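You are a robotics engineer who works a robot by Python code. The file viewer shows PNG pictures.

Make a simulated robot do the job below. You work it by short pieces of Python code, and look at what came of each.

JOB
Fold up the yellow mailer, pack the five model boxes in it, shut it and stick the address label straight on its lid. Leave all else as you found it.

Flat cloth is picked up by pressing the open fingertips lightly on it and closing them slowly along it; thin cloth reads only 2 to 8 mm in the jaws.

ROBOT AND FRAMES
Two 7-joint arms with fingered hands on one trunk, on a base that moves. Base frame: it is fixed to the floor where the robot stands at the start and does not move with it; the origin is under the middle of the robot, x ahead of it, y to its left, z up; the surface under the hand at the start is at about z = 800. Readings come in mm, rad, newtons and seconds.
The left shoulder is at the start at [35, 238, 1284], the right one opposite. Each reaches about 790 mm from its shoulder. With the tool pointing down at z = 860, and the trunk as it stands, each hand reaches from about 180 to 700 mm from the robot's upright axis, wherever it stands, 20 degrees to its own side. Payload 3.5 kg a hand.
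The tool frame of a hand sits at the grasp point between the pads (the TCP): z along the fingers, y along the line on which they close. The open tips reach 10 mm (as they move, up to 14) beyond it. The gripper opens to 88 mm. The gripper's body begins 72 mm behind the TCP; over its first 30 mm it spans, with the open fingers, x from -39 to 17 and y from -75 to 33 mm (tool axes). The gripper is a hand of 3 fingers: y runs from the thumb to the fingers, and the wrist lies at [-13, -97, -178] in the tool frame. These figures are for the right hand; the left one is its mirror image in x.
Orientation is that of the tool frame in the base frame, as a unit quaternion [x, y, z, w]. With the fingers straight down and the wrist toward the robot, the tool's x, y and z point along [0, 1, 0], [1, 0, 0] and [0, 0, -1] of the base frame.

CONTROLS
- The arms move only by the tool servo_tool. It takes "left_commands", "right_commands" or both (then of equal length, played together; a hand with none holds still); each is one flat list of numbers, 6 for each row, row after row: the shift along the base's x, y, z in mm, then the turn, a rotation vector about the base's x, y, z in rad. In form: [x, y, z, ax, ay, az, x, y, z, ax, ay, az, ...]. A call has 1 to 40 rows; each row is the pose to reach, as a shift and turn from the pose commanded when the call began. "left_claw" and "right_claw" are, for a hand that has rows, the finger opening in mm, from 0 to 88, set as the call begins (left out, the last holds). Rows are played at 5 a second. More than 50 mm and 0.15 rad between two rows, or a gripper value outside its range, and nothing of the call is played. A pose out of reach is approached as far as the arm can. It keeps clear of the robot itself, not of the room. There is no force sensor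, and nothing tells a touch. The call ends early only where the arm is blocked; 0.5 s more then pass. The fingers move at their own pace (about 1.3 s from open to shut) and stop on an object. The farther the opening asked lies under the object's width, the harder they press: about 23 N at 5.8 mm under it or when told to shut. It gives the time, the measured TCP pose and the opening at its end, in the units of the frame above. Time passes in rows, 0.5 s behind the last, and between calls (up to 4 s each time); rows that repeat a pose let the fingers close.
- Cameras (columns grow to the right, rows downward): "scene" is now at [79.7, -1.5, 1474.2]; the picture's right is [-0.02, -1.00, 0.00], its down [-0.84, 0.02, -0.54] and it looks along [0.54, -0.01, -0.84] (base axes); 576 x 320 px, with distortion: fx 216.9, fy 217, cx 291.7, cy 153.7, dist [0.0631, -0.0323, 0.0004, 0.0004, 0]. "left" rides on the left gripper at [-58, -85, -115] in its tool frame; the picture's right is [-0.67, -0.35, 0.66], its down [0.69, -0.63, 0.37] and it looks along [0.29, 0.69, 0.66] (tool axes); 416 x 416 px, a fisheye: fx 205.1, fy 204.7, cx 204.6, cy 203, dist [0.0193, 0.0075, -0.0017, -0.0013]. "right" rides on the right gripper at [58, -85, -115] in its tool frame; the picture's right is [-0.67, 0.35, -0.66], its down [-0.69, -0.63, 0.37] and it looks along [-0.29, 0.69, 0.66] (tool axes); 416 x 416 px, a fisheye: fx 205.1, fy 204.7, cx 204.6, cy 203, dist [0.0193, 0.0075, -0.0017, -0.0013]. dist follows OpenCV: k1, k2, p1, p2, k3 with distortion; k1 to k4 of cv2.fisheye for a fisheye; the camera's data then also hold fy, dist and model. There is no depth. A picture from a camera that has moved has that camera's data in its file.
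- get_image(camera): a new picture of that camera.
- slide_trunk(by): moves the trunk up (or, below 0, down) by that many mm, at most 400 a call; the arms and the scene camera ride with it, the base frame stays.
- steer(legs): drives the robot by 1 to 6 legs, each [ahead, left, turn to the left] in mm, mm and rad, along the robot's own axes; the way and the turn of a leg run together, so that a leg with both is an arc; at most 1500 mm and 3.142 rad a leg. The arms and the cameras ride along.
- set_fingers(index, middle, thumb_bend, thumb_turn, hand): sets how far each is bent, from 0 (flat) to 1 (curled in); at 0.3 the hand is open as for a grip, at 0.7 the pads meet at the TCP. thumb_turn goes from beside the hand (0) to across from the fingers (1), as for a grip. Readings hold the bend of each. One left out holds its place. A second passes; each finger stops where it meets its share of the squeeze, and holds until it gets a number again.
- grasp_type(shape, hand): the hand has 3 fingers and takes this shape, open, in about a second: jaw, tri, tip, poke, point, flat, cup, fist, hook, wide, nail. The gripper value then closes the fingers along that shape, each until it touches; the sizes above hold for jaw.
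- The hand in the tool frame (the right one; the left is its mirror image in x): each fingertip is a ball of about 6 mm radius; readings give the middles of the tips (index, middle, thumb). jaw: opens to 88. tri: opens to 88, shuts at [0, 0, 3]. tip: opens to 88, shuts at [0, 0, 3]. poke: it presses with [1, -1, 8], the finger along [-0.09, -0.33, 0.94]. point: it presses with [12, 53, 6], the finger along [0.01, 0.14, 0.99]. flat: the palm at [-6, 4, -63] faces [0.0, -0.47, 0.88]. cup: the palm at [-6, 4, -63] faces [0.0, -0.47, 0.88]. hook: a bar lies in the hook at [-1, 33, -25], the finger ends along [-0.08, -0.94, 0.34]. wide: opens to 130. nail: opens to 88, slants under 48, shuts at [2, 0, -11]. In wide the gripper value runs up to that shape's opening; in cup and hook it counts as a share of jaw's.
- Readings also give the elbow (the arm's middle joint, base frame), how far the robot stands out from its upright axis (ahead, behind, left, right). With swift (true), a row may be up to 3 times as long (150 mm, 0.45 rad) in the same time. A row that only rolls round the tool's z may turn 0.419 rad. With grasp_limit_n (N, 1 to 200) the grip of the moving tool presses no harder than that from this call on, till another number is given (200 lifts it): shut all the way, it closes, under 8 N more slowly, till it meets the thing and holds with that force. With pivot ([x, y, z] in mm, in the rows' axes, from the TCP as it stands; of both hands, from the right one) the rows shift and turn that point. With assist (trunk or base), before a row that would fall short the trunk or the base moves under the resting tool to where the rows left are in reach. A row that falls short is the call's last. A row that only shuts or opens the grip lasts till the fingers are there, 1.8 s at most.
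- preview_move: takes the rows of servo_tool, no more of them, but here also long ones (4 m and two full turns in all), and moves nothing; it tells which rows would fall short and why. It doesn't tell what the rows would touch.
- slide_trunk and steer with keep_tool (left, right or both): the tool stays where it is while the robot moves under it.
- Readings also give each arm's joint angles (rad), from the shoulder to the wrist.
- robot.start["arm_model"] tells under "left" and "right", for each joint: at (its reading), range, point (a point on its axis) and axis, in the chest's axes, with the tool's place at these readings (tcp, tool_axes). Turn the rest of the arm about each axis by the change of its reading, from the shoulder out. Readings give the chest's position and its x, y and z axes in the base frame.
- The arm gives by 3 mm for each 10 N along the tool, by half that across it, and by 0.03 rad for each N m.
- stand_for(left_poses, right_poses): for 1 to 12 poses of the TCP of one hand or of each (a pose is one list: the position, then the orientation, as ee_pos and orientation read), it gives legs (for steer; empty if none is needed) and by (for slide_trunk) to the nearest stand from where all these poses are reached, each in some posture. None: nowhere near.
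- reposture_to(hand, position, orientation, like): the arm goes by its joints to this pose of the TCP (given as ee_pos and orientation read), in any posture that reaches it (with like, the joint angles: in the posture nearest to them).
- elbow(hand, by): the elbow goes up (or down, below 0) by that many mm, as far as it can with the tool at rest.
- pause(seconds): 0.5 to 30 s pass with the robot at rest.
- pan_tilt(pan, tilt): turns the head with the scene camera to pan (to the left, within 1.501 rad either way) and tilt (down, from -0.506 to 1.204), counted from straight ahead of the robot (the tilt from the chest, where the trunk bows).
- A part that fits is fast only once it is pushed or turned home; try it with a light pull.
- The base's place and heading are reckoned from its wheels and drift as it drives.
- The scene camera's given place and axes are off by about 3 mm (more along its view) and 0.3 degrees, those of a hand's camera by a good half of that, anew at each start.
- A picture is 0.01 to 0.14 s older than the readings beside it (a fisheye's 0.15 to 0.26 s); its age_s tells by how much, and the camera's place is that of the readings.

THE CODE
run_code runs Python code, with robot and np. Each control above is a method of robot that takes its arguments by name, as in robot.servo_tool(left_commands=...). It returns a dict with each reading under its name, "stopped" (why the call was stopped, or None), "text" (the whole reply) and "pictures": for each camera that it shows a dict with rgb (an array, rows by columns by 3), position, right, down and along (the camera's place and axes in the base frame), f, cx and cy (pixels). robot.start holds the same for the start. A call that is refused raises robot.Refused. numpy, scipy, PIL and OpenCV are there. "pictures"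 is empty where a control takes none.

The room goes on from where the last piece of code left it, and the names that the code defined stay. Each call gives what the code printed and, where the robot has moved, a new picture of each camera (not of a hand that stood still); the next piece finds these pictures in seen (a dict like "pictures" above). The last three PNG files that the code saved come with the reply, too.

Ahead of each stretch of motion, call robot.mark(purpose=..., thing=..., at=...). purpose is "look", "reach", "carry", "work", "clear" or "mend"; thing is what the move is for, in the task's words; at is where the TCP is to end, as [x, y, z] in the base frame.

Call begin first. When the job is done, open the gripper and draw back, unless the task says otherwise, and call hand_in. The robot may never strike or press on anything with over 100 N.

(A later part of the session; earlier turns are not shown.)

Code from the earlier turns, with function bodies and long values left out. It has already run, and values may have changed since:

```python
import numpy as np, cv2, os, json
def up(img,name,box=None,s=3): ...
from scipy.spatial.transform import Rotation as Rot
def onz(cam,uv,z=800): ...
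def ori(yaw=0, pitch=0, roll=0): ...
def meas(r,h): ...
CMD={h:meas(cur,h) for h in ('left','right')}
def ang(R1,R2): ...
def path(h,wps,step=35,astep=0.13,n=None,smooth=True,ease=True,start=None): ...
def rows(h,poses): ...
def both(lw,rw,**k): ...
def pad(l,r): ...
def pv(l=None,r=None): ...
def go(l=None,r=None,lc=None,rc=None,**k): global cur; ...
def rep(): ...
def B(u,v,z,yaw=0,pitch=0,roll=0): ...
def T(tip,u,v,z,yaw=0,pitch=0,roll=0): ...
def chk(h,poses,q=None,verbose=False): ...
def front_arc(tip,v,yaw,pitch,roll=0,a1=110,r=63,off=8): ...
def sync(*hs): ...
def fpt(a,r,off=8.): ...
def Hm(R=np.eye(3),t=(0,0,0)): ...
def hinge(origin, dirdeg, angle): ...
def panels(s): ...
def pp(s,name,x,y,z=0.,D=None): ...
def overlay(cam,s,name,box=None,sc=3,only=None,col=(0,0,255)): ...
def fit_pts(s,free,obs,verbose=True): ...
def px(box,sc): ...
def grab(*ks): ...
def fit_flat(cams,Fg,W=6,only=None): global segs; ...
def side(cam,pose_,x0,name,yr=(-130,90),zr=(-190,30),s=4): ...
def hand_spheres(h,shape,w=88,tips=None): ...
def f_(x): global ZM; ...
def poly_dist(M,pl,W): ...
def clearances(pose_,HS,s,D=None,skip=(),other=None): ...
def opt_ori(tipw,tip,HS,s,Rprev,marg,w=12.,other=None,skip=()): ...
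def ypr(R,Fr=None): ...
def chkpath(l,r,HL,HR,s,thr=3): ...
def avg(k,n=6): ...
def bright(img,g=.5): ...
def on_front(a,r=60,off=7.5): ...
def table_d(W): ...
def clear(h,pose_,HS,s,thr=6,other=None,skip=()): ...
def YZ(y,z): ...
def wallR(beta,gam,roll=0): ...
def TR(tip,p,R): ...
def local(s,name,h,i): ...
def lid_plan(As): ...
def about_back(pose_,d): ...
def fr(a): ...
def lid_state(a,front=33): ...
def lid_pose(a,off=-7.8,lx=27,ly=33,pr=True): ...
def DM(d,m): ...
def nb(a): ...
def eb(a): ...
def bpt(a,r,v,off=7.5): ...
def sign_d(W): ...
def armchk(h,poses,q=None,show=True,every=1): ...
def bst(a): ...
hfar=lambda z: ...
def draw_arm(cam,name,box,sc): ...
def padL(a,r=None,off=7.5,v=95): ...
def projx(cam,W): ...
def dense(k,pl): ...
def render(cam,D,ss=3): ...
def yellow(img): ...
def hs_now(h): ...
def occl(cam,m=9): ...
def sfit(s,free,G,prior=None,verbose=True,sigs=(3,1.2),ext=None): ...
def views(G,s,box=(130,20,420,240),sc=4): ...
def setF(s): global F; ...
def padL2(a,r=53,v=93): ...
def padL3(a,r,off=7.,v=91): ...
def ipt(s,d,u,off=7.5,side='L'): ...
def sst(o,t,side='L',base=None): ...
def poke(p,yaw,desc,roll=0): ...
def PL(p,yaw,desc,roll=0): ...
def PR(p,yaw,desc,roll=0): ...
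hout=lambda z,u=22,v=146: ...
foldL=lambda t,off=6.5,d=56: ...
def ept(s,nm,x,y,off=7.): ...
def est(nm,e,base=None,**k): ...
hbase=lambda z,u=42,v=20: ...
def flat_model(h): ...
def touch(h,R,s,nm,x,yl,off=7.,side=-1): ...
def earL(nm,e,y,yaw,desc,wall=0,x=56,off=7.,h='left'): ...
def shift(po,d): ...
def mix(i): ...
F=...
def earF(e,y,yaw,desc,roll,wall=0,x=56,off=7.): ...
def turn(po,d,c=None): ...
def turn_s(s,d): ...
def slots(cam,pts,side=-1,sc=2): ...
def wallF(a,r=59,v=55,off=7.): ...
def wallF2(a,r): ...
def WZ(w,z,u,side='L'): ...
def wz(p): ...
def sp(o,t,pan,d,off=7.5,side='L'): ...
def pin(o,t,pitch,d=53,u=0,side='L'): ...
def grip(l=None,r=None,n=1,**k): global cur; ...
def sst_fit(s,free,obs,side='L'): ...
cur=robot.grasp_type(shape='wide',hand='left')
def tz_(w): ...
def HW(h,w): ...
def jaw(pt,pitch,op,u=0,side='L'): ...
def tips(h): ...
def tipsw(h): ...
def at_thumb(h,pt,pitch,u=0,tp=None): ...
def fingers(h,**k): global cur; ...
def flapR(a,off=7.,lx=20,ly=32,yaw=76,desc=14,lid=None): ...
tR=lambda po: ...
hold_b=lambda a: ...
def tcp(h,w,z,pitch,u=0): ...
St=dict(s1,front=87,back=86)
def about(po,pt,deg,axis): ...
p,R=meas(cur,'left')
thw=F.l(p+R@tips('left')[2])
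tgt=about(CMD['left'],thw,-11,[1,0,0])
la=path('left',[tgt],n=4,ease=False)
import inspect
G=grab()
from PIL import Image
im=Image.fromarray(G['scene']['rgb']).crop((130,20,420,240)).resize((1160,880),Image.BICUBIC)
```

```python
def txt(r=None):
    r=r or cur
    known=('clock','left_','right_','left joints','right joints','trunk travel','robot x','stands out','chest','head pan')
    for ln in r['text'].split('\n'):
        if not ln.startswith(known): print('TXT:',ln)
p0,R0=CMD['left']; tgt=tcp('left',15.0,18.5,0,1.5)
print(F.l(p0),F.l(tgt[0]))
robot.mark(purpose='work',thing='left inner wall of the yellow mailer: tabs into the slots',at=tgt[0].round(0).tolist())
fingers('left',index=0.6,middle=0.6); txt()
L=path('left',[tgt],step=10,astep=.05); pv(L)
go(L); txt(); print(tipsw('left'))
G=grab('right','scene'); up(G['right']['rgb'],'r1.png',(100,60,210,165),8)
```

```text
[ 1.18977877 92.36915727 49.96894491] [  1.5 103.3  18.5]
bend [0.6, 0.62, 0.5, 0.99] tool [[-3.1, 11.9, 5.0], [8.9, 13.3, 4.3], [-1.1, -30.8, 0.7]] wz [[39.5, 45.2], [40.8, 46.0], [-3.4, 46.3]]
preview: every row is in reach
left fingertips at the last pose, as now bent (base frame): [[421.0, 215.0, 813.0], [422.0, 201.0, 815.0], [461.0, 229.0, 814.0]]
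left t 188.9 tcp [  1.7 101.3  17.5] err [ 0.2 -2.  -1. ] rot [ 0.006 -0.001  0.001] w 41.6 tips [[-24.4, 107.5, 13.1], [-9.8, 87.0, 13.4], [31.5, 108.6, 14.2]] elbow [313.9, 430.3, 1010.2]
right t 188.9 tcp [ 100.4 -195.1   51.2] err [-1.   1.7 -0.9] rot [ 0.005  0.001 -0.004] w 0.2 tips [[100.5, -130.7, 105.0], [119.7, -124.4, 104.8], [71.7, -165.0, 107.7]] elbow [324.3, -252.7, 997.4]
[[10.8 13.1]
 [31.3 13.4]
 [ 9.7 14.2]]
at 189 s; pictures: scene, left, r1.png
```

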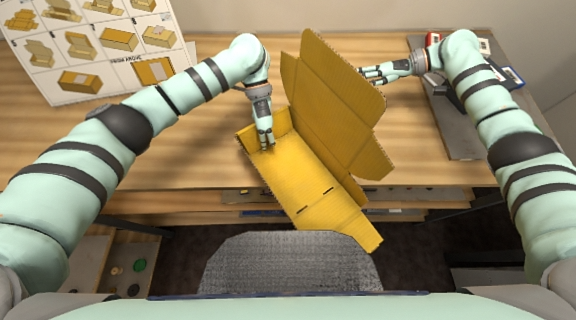

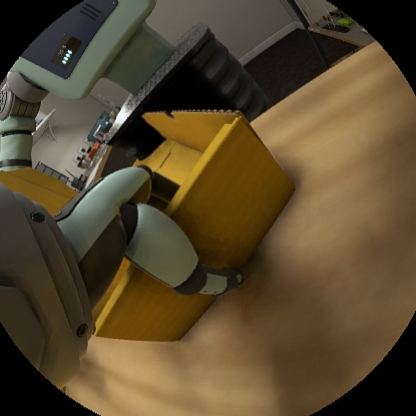

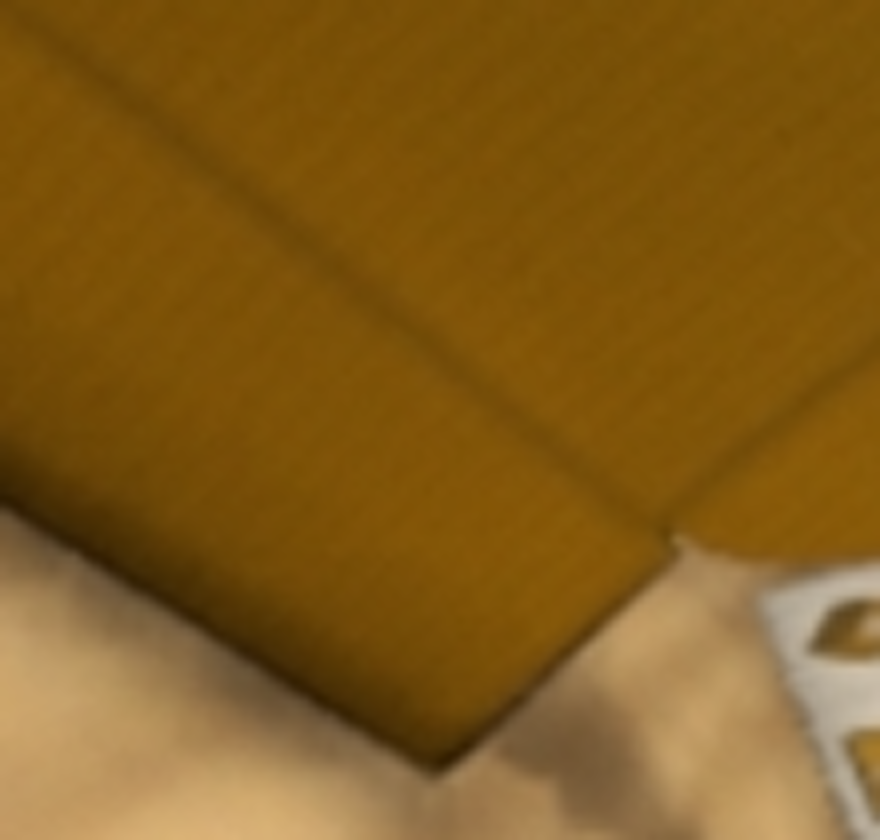

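```python
print(B); 
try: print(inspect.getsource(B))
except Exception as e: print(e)
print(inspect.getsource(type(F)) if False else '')
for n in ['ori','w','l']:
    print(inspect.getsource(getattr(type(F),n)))
print(len(L)); print(np.round(R0,2)); print(np.round(tgt[1],2)); print(np.degrees(Rot.from_matrix(tgt[1]@R0.T).as_rotvec()))
print(np.round(F.ori(-90,0,0),2))
G=grab(); 
Image.fromarray(G['right']['rgb']).resize((832,832),Image.BICUBIC).save('r.png')
Image.fromarray(G['left']['rgb']).resize((832,832),Image.BICUBIC).save('l.png')
up(G['scene']['rgb'],'s.png',(180,10,440,270),4)
print(cur['text'])
```

```text
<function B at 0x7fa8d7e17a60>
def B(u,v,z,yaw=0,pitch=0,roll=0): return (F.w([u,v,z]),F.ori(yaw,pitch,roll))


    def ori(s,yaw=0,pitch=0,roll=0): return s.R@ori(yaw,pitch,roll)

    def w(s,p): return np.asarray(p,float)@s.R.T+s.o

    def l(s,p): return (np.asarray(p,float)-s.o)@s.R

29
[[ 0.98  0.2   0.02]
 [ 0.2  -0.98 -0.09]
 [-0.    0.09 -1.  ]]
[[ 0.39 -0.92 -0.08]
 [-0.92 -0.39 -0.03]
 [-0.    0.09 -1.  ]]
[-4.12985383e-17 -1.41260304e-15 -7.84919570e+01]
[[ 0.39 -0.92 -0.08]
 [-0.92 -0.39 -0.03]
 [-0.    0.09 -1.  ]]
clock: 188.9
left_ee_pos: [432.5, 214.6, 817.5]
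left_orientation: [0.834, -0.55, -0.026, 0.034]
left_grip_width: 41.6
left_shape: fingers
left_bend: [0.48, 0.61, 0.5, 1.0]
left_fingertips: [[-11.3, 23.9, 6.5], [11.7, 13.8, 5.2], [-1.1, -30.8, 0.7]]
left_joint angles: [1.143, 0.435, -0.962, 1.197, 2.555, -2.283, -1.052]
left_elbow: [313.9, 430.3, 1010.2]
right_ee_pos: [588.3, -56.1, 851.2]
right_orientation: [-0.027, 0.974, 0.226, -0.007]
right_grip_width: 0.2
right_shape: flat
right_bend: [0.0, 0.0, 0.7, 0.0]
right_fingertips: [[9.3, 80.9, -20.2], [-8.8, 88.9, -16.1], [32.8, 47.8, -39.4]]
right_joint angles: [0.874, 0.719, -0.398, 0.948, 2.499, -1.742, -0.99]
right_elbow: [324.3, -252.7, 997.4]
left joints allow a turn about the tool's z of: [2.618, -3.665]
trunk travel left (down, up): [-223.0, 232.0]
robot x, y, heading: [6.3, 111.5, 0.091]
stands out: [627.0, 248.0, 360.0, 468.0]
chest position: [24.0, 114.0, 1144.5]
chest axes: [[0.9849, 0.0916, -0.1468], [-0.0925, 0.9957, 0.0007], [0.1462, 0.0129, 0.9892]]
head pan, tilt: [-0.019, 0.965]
at 189 s; pictures: r.png, l.png, s.png
```

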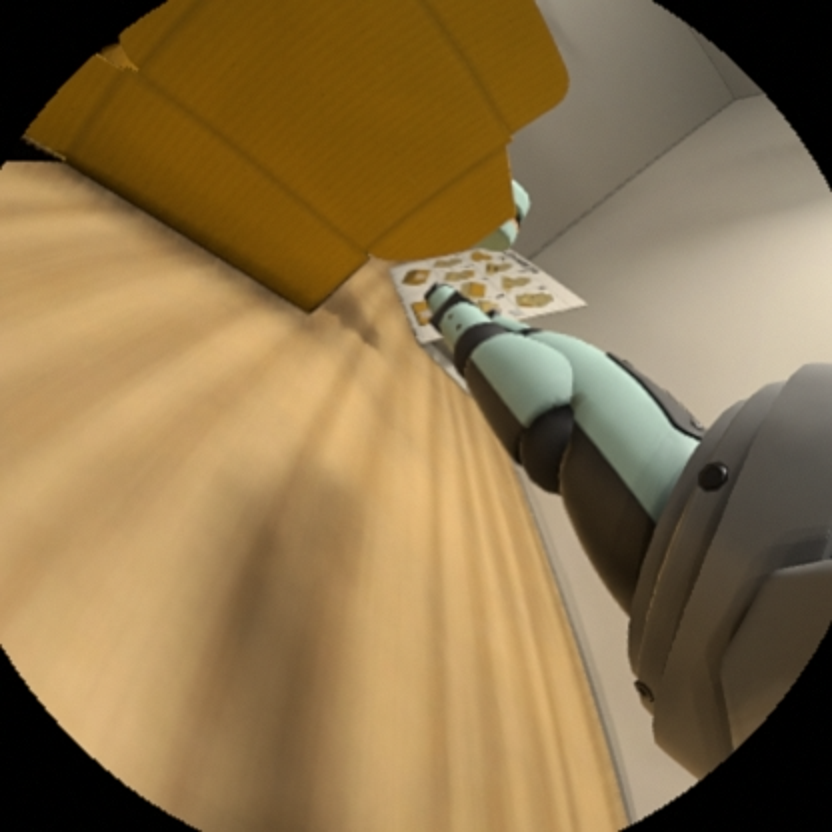

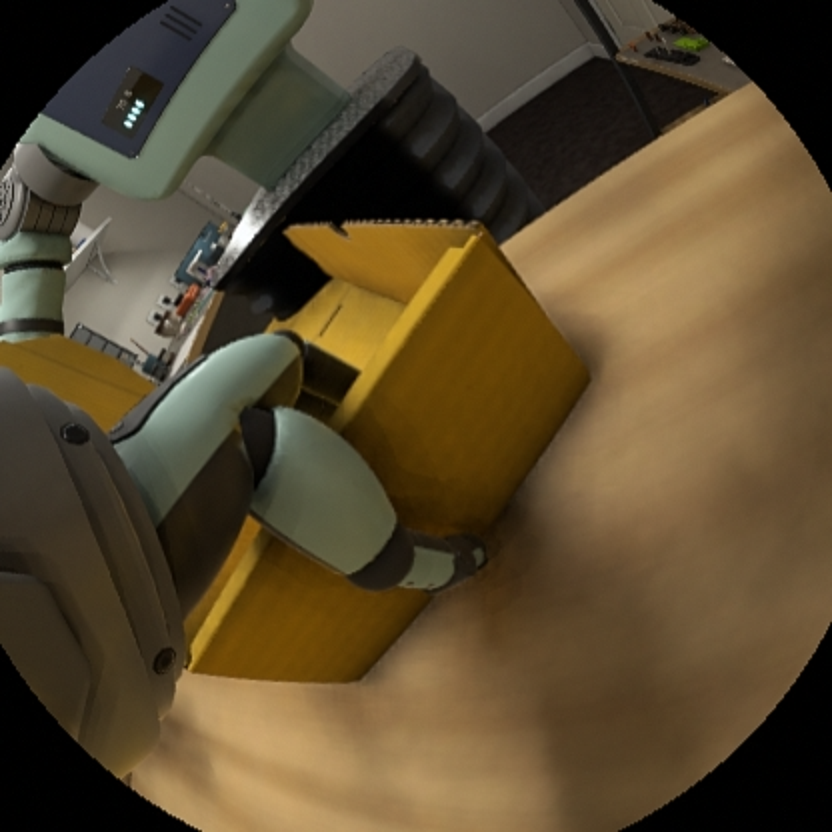

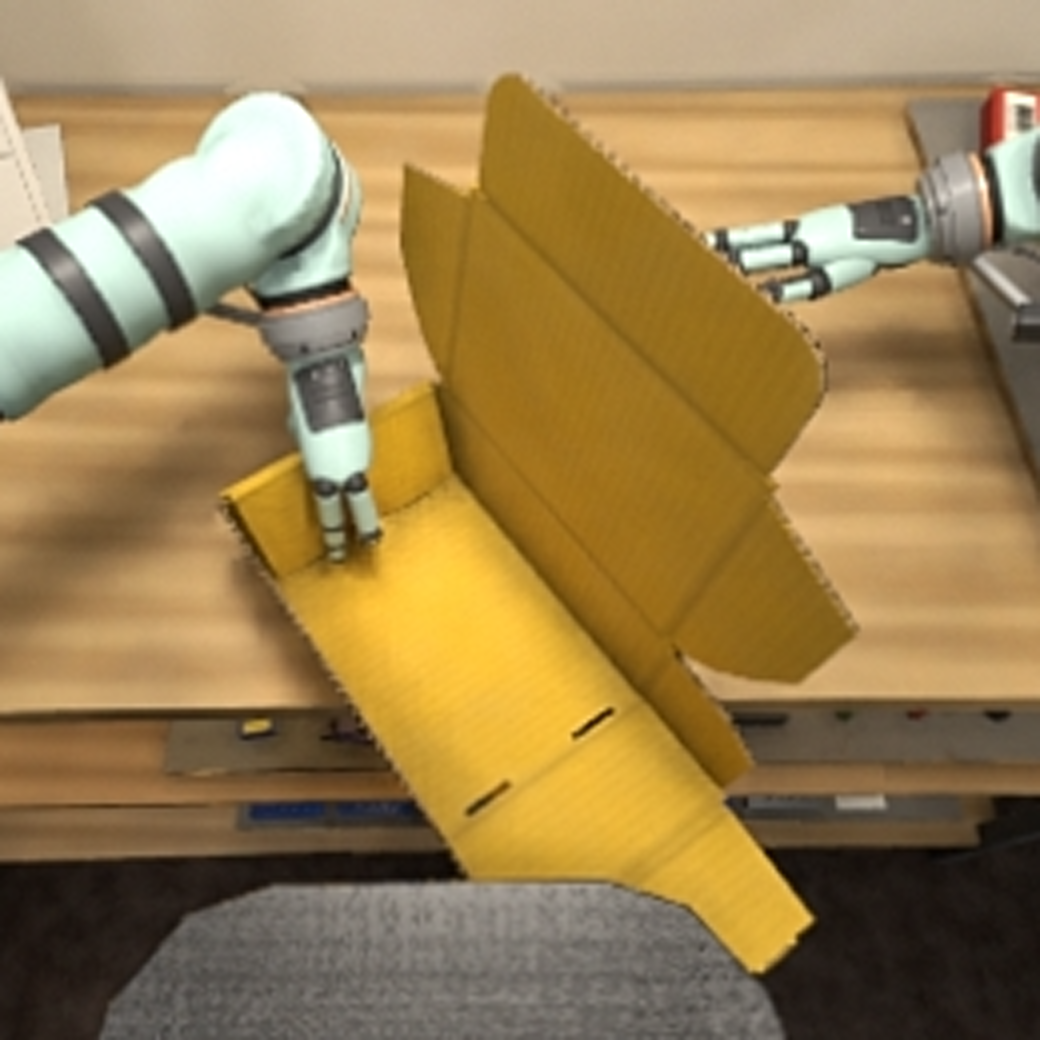

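```python
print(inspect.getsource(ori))
R0=np.array([[0,1,0],[1,0,0],[0,0,-1.]])
print(np.round(F.ori(-90,5,0),2))
import types,builtins
def used_globals():
    out={}
    def names(c):
        s=set(c.co_names)
        for k in c.co_consts:
            if isinstance(k,types.CodeType): s|=names(k)
        return s
    g=globals()
    fs=[(n,f) for n,f in g.items() if isinstance(f,types.FunctionType) and f.__globals__ is g]+[(n+'.'+m,f) for n,c in g.items() if isinstance(c,type) for m,f in vars(c).items() if isinstance(f,types.FunctionType) and f.__globals__ is g]
    for n,f in fs:
        for k in names(f.__code__):
            if k in g and not isinstance(g[k],(types.FunctionType,types.ModuleType,type)): out.setdefault(k,[]).append(n)
    return out
for k,v in used_globals().items(): print(k,v[:7])
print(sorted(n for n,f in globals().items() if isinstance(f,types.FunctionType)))
```

```text
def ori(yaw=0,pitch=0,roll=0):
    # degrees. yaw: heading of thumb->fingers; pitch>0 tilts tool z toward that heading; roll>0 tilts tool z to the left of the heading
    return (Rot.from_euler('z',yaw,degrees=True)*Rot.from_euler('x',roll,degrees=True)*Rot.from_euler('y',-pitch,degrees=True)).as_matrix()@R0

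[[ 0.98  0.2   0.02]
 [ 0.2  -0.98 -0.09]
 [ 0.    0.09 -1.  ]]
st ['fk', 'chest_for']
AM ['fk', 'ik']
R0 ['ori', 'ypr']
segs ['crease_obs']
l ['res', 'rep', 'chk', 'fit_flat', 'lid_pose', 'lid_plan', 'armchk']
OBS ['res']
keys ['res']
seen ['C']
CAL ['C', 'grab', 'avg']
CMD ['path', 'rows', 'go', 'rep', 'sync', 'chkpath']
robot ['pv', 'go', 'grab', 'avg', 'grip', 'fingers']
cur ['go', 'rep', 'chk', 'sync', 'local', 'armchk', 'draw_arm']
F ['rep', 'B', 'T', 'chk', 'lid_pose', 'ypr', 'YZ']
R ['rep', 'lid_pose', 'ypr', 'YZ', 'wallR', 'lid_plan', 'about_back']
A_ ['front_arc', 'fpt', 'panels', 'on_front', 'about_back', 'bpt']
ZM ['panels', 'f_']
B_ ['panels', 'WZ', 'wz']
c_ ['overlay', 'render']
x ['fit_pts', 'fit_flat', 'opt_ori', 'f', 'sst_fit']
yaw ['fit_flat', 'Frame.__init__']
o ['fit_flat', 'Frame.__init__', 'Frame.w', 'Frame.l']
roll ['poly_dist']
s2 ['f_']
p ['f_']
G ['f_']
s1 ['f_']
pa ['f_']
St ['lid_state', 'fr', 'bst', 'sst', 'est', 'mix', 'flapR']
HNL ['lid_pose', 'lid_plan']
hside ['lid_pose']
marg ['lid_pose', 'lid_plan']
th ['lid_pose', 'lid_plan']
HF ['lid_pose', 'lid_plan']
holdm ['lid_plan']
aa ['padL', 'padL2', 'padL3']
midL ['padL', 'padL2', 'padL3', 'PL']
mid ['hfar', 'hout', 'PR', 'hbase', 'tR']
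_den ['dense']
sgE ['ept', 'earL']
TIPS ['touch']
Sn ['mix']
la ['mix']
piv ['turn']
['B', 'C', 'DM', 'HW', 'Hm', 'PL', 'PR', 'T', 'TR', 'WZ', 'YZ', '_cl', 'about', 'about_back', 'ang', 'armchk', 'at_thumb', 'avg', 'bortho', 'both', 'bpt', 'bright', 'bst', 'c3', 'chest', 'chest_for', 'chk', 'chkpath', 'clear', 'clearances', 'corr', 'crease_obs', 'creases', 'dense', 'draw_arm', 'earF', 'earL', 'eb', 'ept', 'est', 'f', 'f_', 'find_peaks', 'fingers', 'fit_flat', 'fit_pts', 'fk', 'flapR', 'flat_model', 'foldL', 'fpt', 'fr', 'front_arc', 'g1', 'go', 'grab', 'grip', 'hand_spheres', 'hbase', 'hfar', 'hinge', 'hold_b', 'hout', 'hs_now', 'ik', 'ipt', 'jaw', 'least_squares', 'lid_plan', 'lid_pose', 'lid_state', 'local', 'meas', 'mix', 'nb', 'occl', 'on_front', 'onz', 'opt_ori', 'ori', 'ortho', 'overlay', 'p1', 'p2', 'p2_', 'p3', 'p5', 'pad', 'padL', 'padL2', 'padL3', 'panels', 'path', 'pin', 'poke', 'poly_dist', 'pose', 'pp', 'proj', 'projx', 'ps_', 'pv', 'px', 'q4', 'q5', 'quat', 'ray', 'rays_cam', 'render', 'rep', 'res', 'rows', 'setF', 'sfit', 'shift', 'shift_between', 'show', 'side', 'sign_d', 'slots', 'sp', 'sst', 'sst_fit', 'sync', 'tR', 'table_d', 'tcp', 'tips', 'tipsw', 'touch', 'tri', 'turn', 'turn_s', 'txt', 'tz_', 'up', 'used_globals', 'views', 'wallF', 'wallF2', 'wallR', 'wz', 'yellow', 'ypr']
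at 189 s; pictures: none, as the robot has not moved
```

```python
import copy
_CONST={k:copy.deepcopy(globals()[k]) for k in ('R0','A_','B_','ZM','mid','midL')}
_FUNCS={k:globals()[k] for k in ('B','T','TR','ori','path','rows','pad','meas','proj','panels','tcp','WZ','wz','shift','about','turn','ang','up','px','sp','sst','pin','jaw','poke','touch','pp','tips','side','clear','pose','quat','hinge','ik','fk','chest','tri','ray','onz')}
def guard():
    for k,v in _CONST.items(): assert np.allclose(globals()[k],v),'overwritten '+k
    for k,v in _FUNCS.items(): assert globals()[k] is v,'overwritten '+k
def span(h,ps):
    if not ps: return 0,0
    return max(np.linalg.norm(q[0]-CMD[h][0]) for q in ps),max(np.degrees(ang(q[1],CMD[h][1])) for q in ps)
def go(l=None,r=None,lc=None,rc=None,rot=25,**k):
    global cur
    guard()
    for h,ps in (('left',l),('right',r)):
        d,a=span(h,ps)
        if ps: print(h,len(ps),'rows, span %.0f mm %.0f deg'%(d,a))
        assert a<=rot,'unplanned turn'
    l,r=pad(l,r)
    if l: k['left_commands']=rows('left',l)
    if r: k['right_commands']=rows('right',r)
    if lc is not None: k['left_claw']=lc
    if rc is not None: k['right_claw']=rc
    cur=robot.servo_tool(**k)
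    for h,ps in (('left',l),('right',r)):
        if ps: CMD[h]=ps[-1]
    if cur['stopped']: print('STOPPED',cur['text'])
    txt(); rep(); return cur
```

```text
at 189 s; pictures: none, as the robot has not moved
```

```python
f4=px((180,10),4); cs=G['scene']
obs=[(cs,f4(468,811),'base',-56.5,-112.1,1.5),(cs,f4(509,785),'base',-25,-112.1,1.5),(cs,f4(574,737),'base',25,-112.1,1.5),(cs,f4(612,711),'base',56.5,-112.1,1.5),(cs,f4(453,470),'base',75.2,109.5,1.5),(cs,f4(278,578),'base',-75.2,109.5,1.5)]
S1=fit_pts(dict(St,x=360,y=150,yaw=-45),['x','y','yaw'],obs)
S2=sfit(S1,['x','y','yaw','front','back','lid','fL','fR','oR'],G)
views(G,S2,box=(180,10,440,270))
for nm,x_,y_ in (('eFR',73,-3),('eFR',73,-55),('iR',70.5,71.5),('iR',70.5,-71.5),('oR',0,77),('oR',0,-77),('oR',73,77),('oR',73,-77),('eBR',73,3)):
    w=pp(S2,nm,x_,y_); print(nm,x_,y_,w.round(0),'over edge',round(320-w[0]-.092*w[1]))
print('robot body edge (z=?)',[onz(cs,f4(480,884),z).round(0) for z in (700,800,900,1000,1100)])
```

```text
{'x': 365.6, 'y': 140.8, 'yaw': -53.0} res px [0.5 0.3 0.8 1.3 4.7 6.9]
{'x': 367.8, 'y': 142.1, 'yaw': -49.9, 'front': 86.1, 'back': 90.6, 'lid': -4.5, 'fL': -11.7, 'fR': 1.8, 'oR': -15.2} cost 4060.8
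eFR 73 -3 [174.  80. 804.] over edge 138
eFR 73 -55 [172.  83. 856.] over edge 140
iR 70.5 71.5 [212. -82. 762.] over edge 116
iR 70.5 -71.5 [120.  27. 762.] over edge 198
oR 0 77 [327.   7. 802.] over edge -8
oR 0 -77 [228. 125. 802.] over edge 81
oR 73 77 [273. -38. 782.] over edge 51
oR 73 -77 [174.  79. 782.] over edge 139
eBR 73 3 [274. -37. 804.] over edge 50
robot body edge (z=?) [array([215., 105., 700.]), array([203., 108., 800.]), array([192., 111., 900.]), array([ 180.,  114., 1000.]), array([ 168.,  117., 1100.])]
at 189 s; pictures: s.png, l.png, r.png
```

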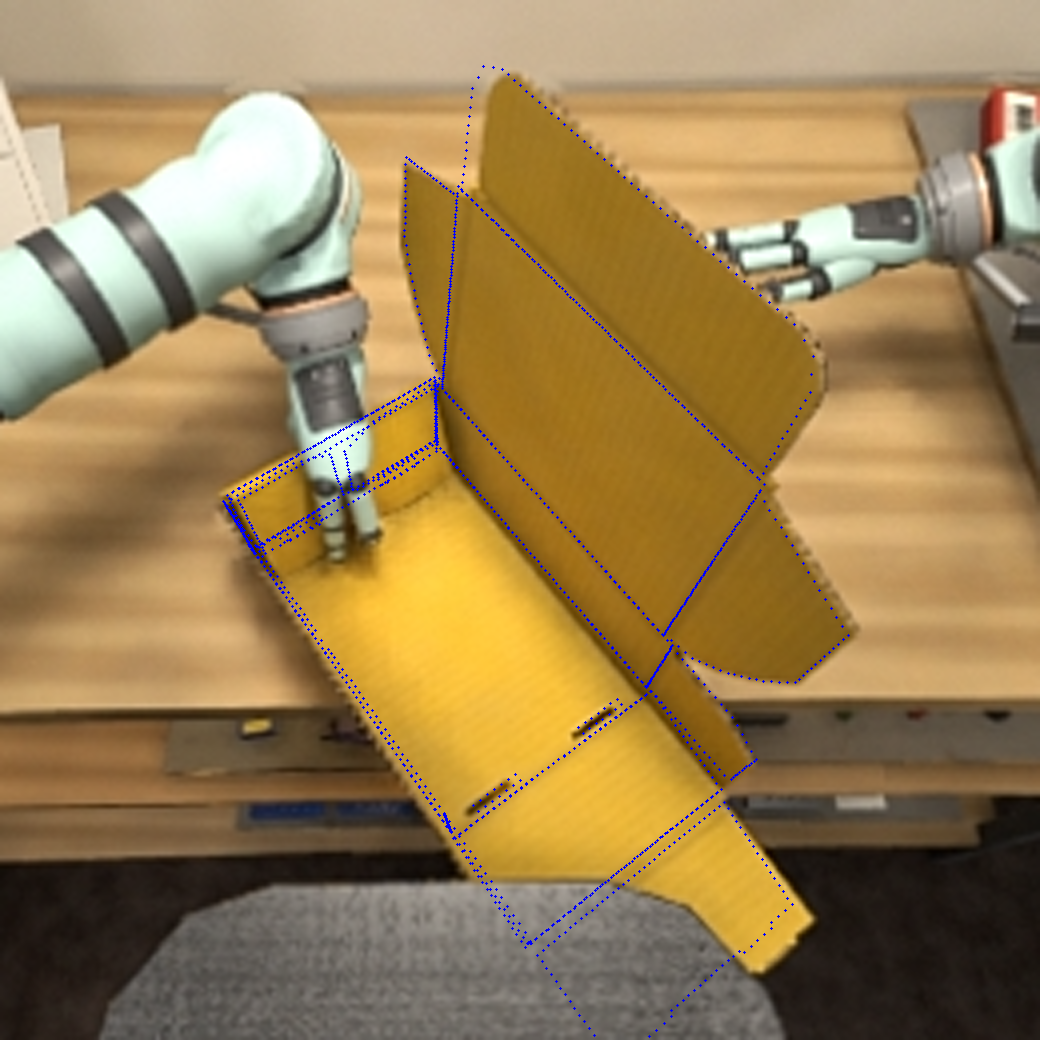

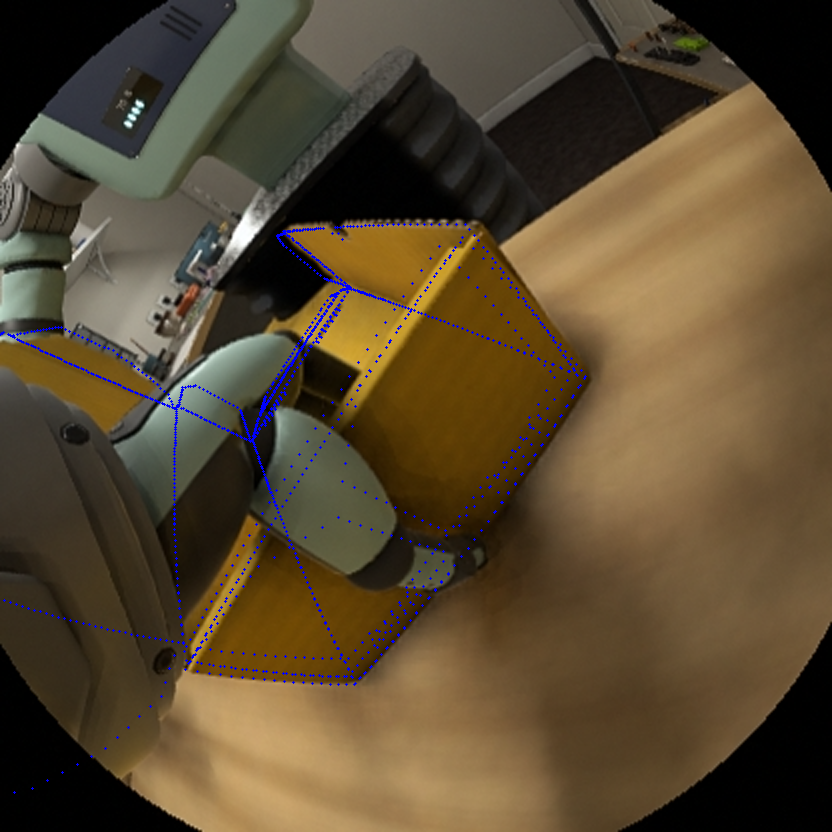

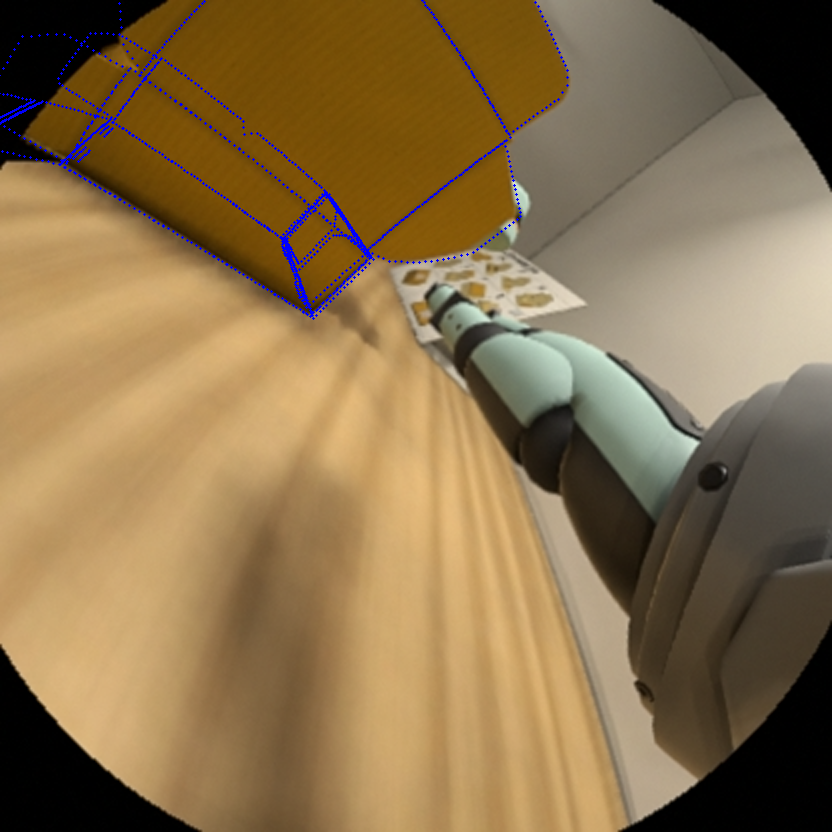

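```python
cl=G['left']; cr=G['right']; f2=px((0,0),2)
obs2=obs[:4]+[(cl,f2(591,377),'oL',0,77.5,-1.5),(cl,f2(360,682),'oL',0,-77.5,-1.5),(cr,f2(311,312),'back',0,114.7,-1.5),(cs,f4(453,470),'iL',70.5,-71.5,1.5),(cs,f4(278,578),'iL',70.5,71.5,1.5),(cs,f4(228,496),'oL',73,77.5,0),(cs,f4(437,382),'oL',73,-77.5,0),(cl,f2(482,232),'oL',73,77.5,-1.5),(cl,f2(190,668),'oL',73,-77.5,-1.5)]
S3=sst_fit(dict(S2,oR=0,fL=20),['x','y','yaw','oL','t'],obs2)
St=S3; setF(St); rep(); print(ypr(CMD['left'][1]))
print([local(St,'iL','left',i) for i in (0,1)],local(St,'oL','left',2))
St=sfit(St,['front','back','lid','fL','fR'],{'right':cr,'scene':cs})
views(G,St,box=(180,10,440,270))
```

```text
{'x': 364.8, 'y': 145.3, 'yaw': -51.1, 'oL': 89.4, 't': 156.1} res [0.5 0.6 0.2 0.6 1.6 1.8 1.2 0.6 0.6 1.5 1.3 2.3 1.2]
left t 188.9 tcp [-11.3  96.2  17.5] err [ 1.9 -0.7 -1. ] rot [0.003 0.005 0.001] w 41.6 tips [[-28.8, 75.8, 13.1], [-3.9, 79.4, 13.4], [-4.1, 126.0, 14.2]] elbow [313.9, 430.3, 1010.2]
right t 188.9 tcp [297.1  47.2  51.2] err [-2.  -0.1 -0.9] rot [ 0.001  0.005 -0.004] w 0.2 tips [[240.0, 77.0, 105.0], [243.3, 96.9, 104.8], [257.3, 35.6, 107.7]] elbow [324.3, -252.7, 997.4]
[-106.    5.   -0.]
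[array([72.2, 28.8, -6.8]), array([70.5,  3.9, -3.7])] [12.8  4.1 -7.6]
{'front': 104.7, 'back': 85.3, 'lid': 1.5, 'fL': -2.0, 'fR': -2.9} cost 4396.9
at 189 s; pictures: s.png, l.png, r.png
```

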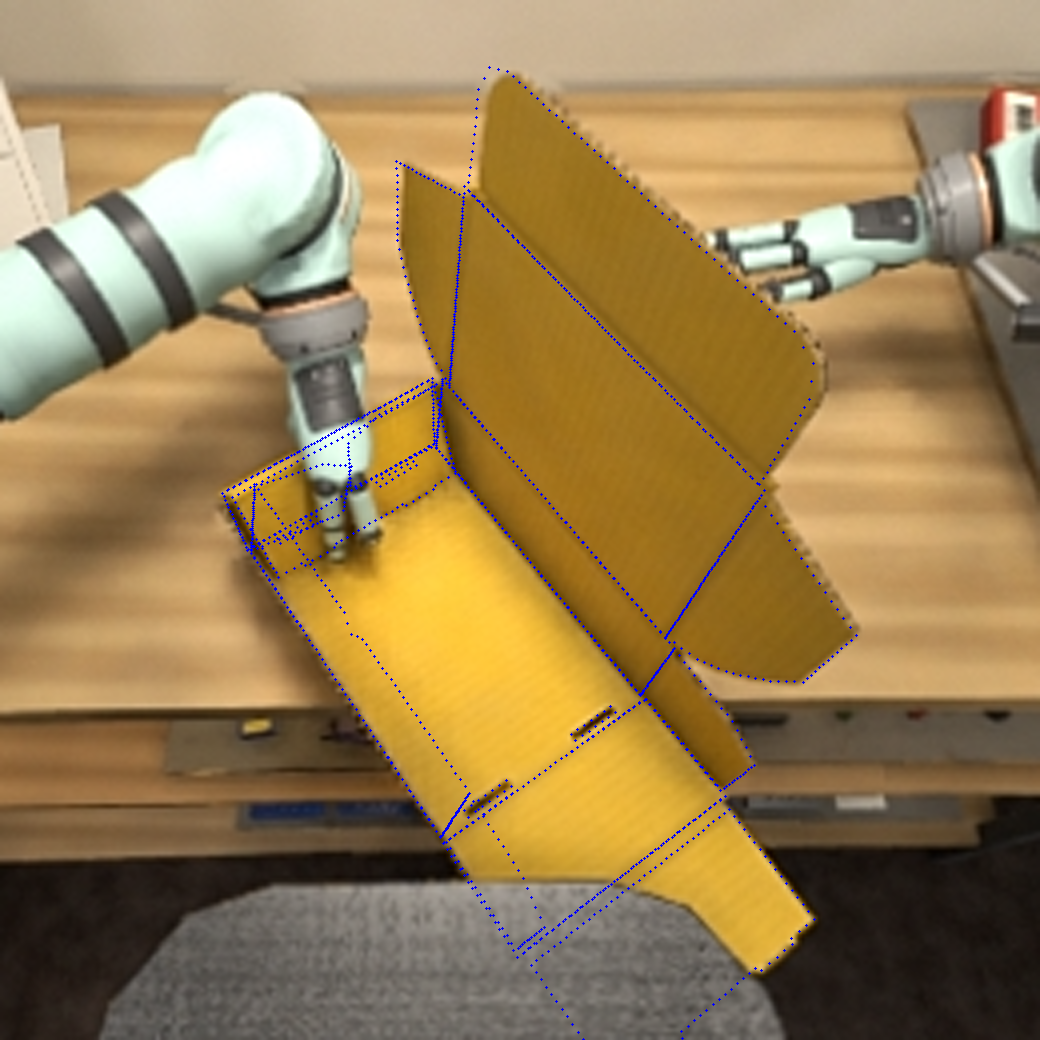

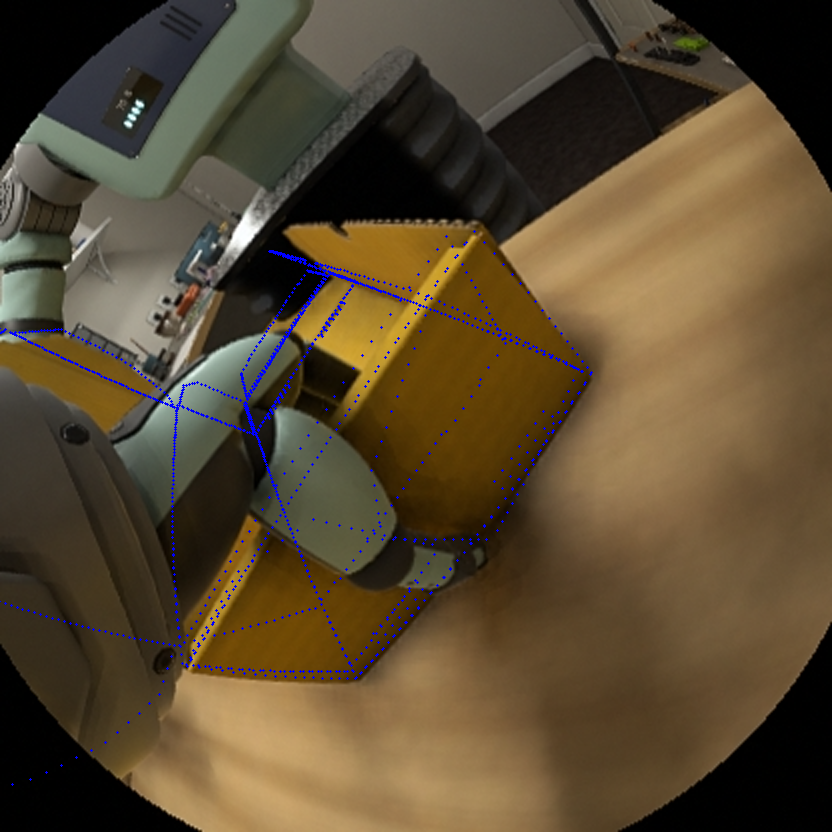

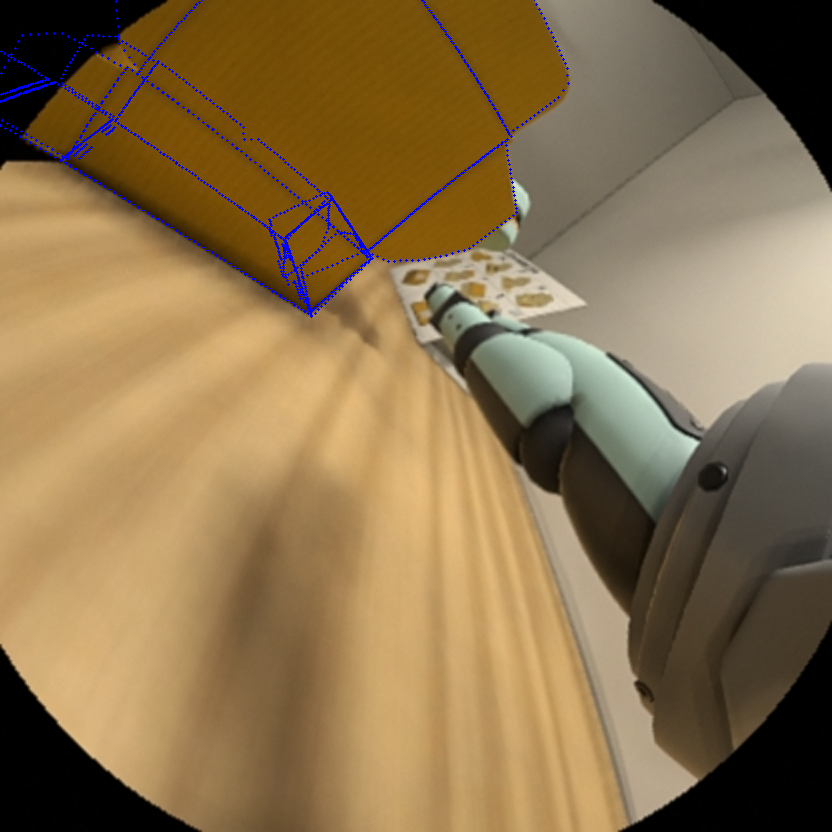

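```python
St.update(front=87,back=86,lid=0,fL=15,fR=0)
tgt=tcp('left',11,22.5,10,-4); print(ypr(tgt[1]),F.l(tgt[0]))
L=path('left',[tgt],step=8,astep=.07); pv(L)
robot.mark(purpose='mend',thing='grip on the left side wall of the yellow mailer',at=tgt[0].round(0).tolist())
go(L)
robot.mark(purpose='work',thing='left inner wall of the yellow mailer: tabs into the slots',at=tgt[0].round(0).tolist())
fingers('left',index=0.8,middle=0.8,thumb_bend=0.75); txt()
G=grab(); up(G['scene']['rgb'],'s.png',(180,10,440,270),4); up(G['scene']['rgb'],'s2.png',(225,90,305,170),12); up(G['left']['rgb'],'l.png',None,2)
```

```text
[-90.  10.   0.] [ -4.  107.3  22.5]
preview: every row is in reach
left fingertips at the last pose, as now bent (base frame): [[420.0, 209.0, 819.0], [442.0, 197.0, 819.0], [470.0, 235.0, 816.0]]
left 6 rows, span 14 mm 17 deg
left t 191.1 tcp [ -2.8 107.4  21.7] err [ 1.2  0.1 -0.8] rot [0.008 0.001 0.003] w 43.5 tips [[-14.7, 81.7, 18.9], [6.5, 91.7, 20.3], [-3.0, 139.1, 15.7]] elbow [309.0, 440.0, 1004.7]
right t 191.1 tcp [297.1  47.2  51.1] err [-2.  -0.1 -1. ] rot [ 0.001  0.005 -0.004] w 0.2 tips [[240.0, 77.0, 104.9], [243.3, 96.9, 104.7], [257.2, 34.1, 108.7]] elbow [324.3, -252.7, 997.4]
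bend [0.59, 0.67, 0.58, 1.0] tool [[-5.9, 11.8, 5.3], [8.9, 10.4, 3.2], [0.0, -24.9, 4.0]] wz [[23.3, 18.9], [21.5, 20.7], [-13.1, 14.2]]
at 192 s; pictures: scene, left, s.png, s2.png, l.png
```

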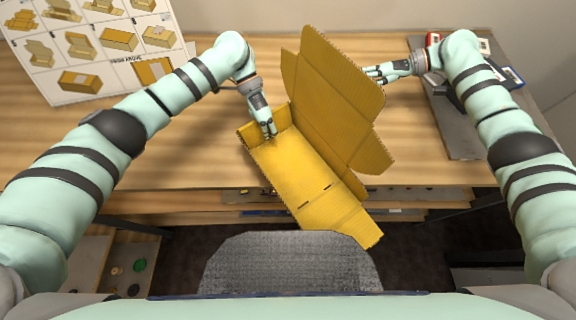

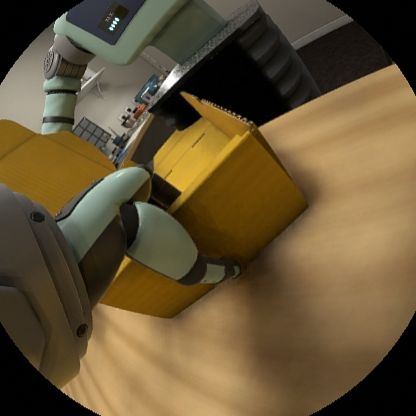

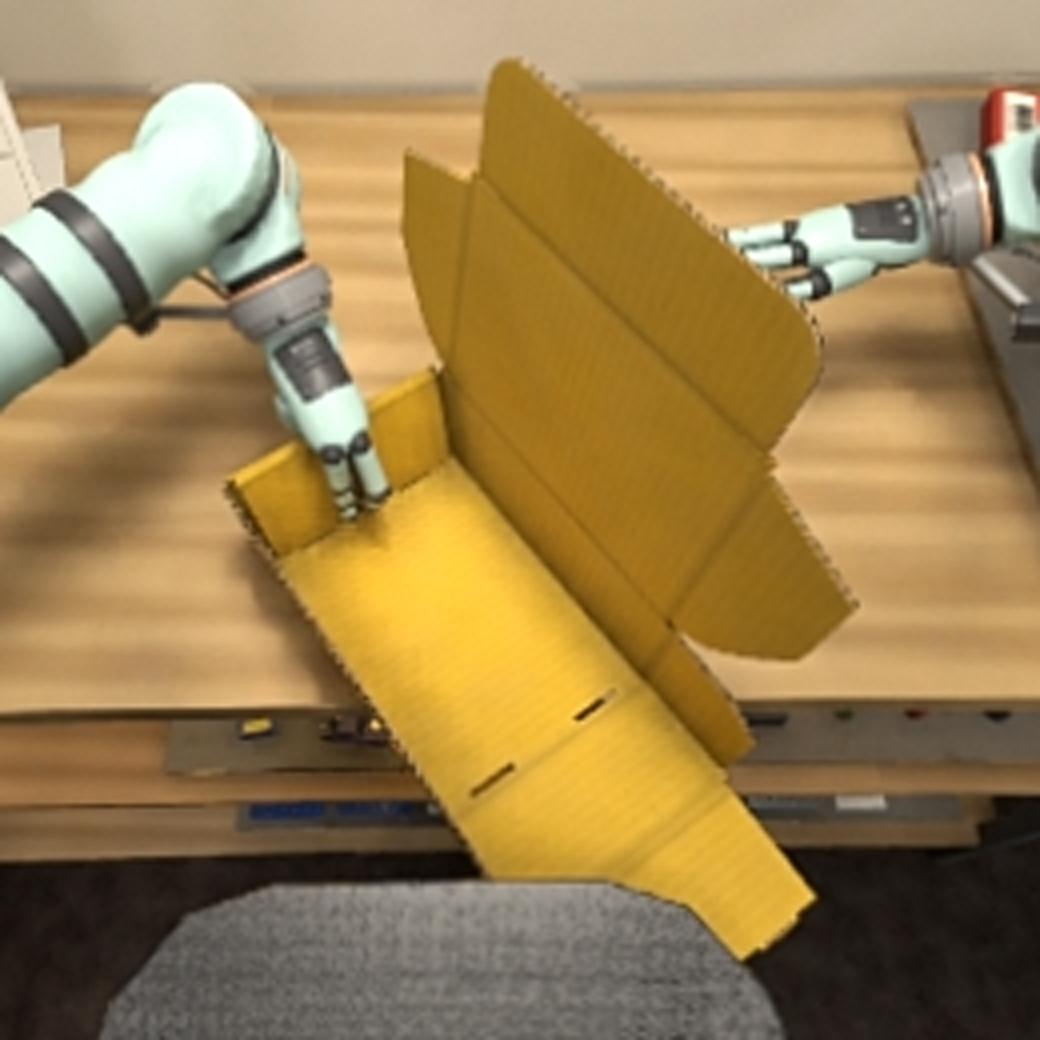

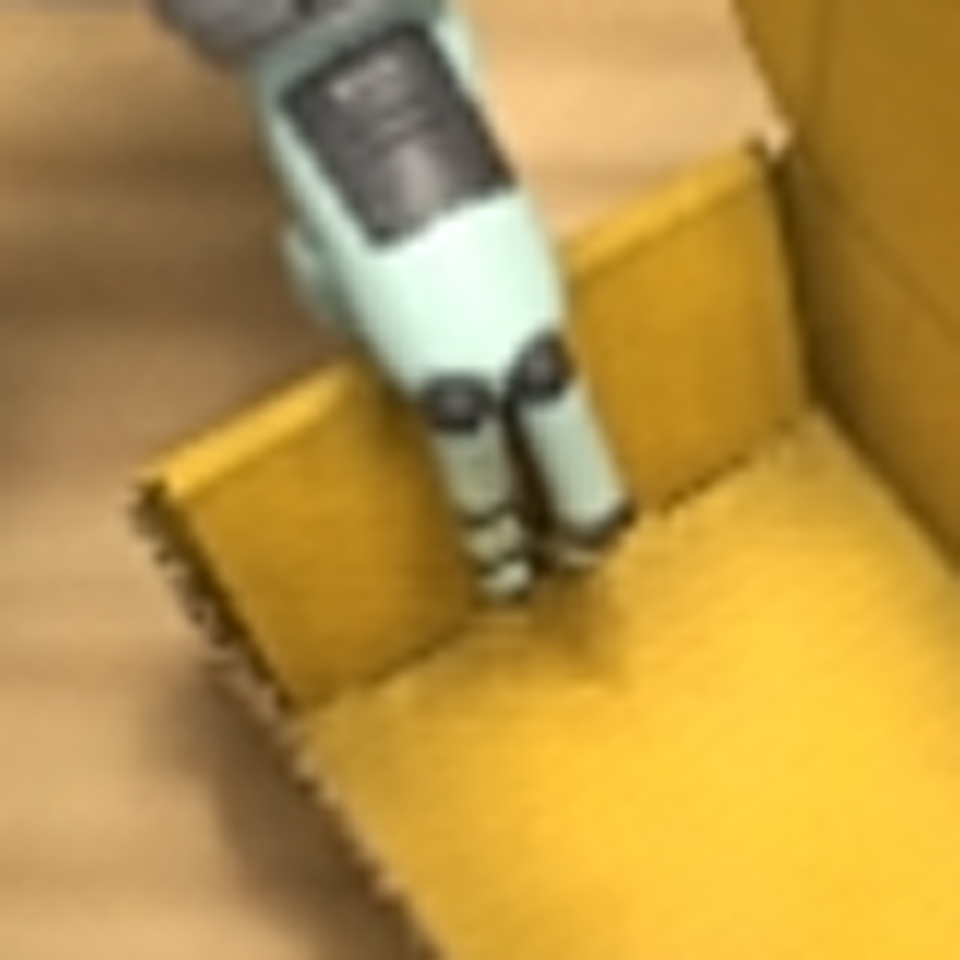

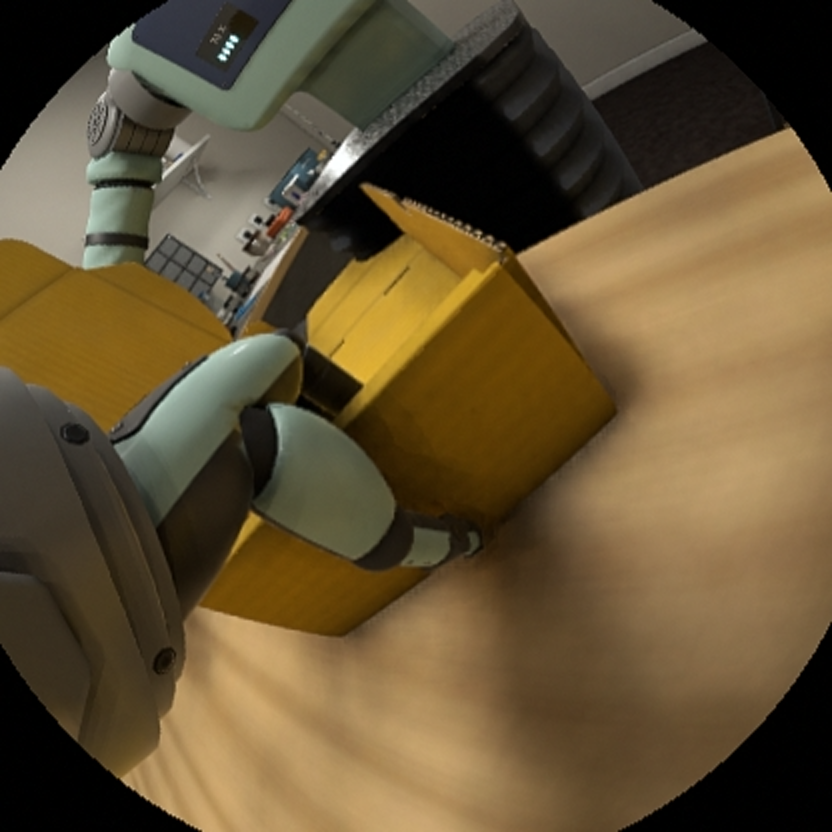

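```python
r_=robot.get_image(camera='left'); print(r_['text'][:900])
Ga={k:avg(k) for k in ('left','scene')}
up(bright(Ga['left']['rgb'],.7),'l.png',(205,95,305,195),10)
up(bright(Ga['scene']['rgb'],.9),'s2.png',(228,92,302,166),14)
```

```text
taken
at 192 s; pictures: l.png, s2.png
```

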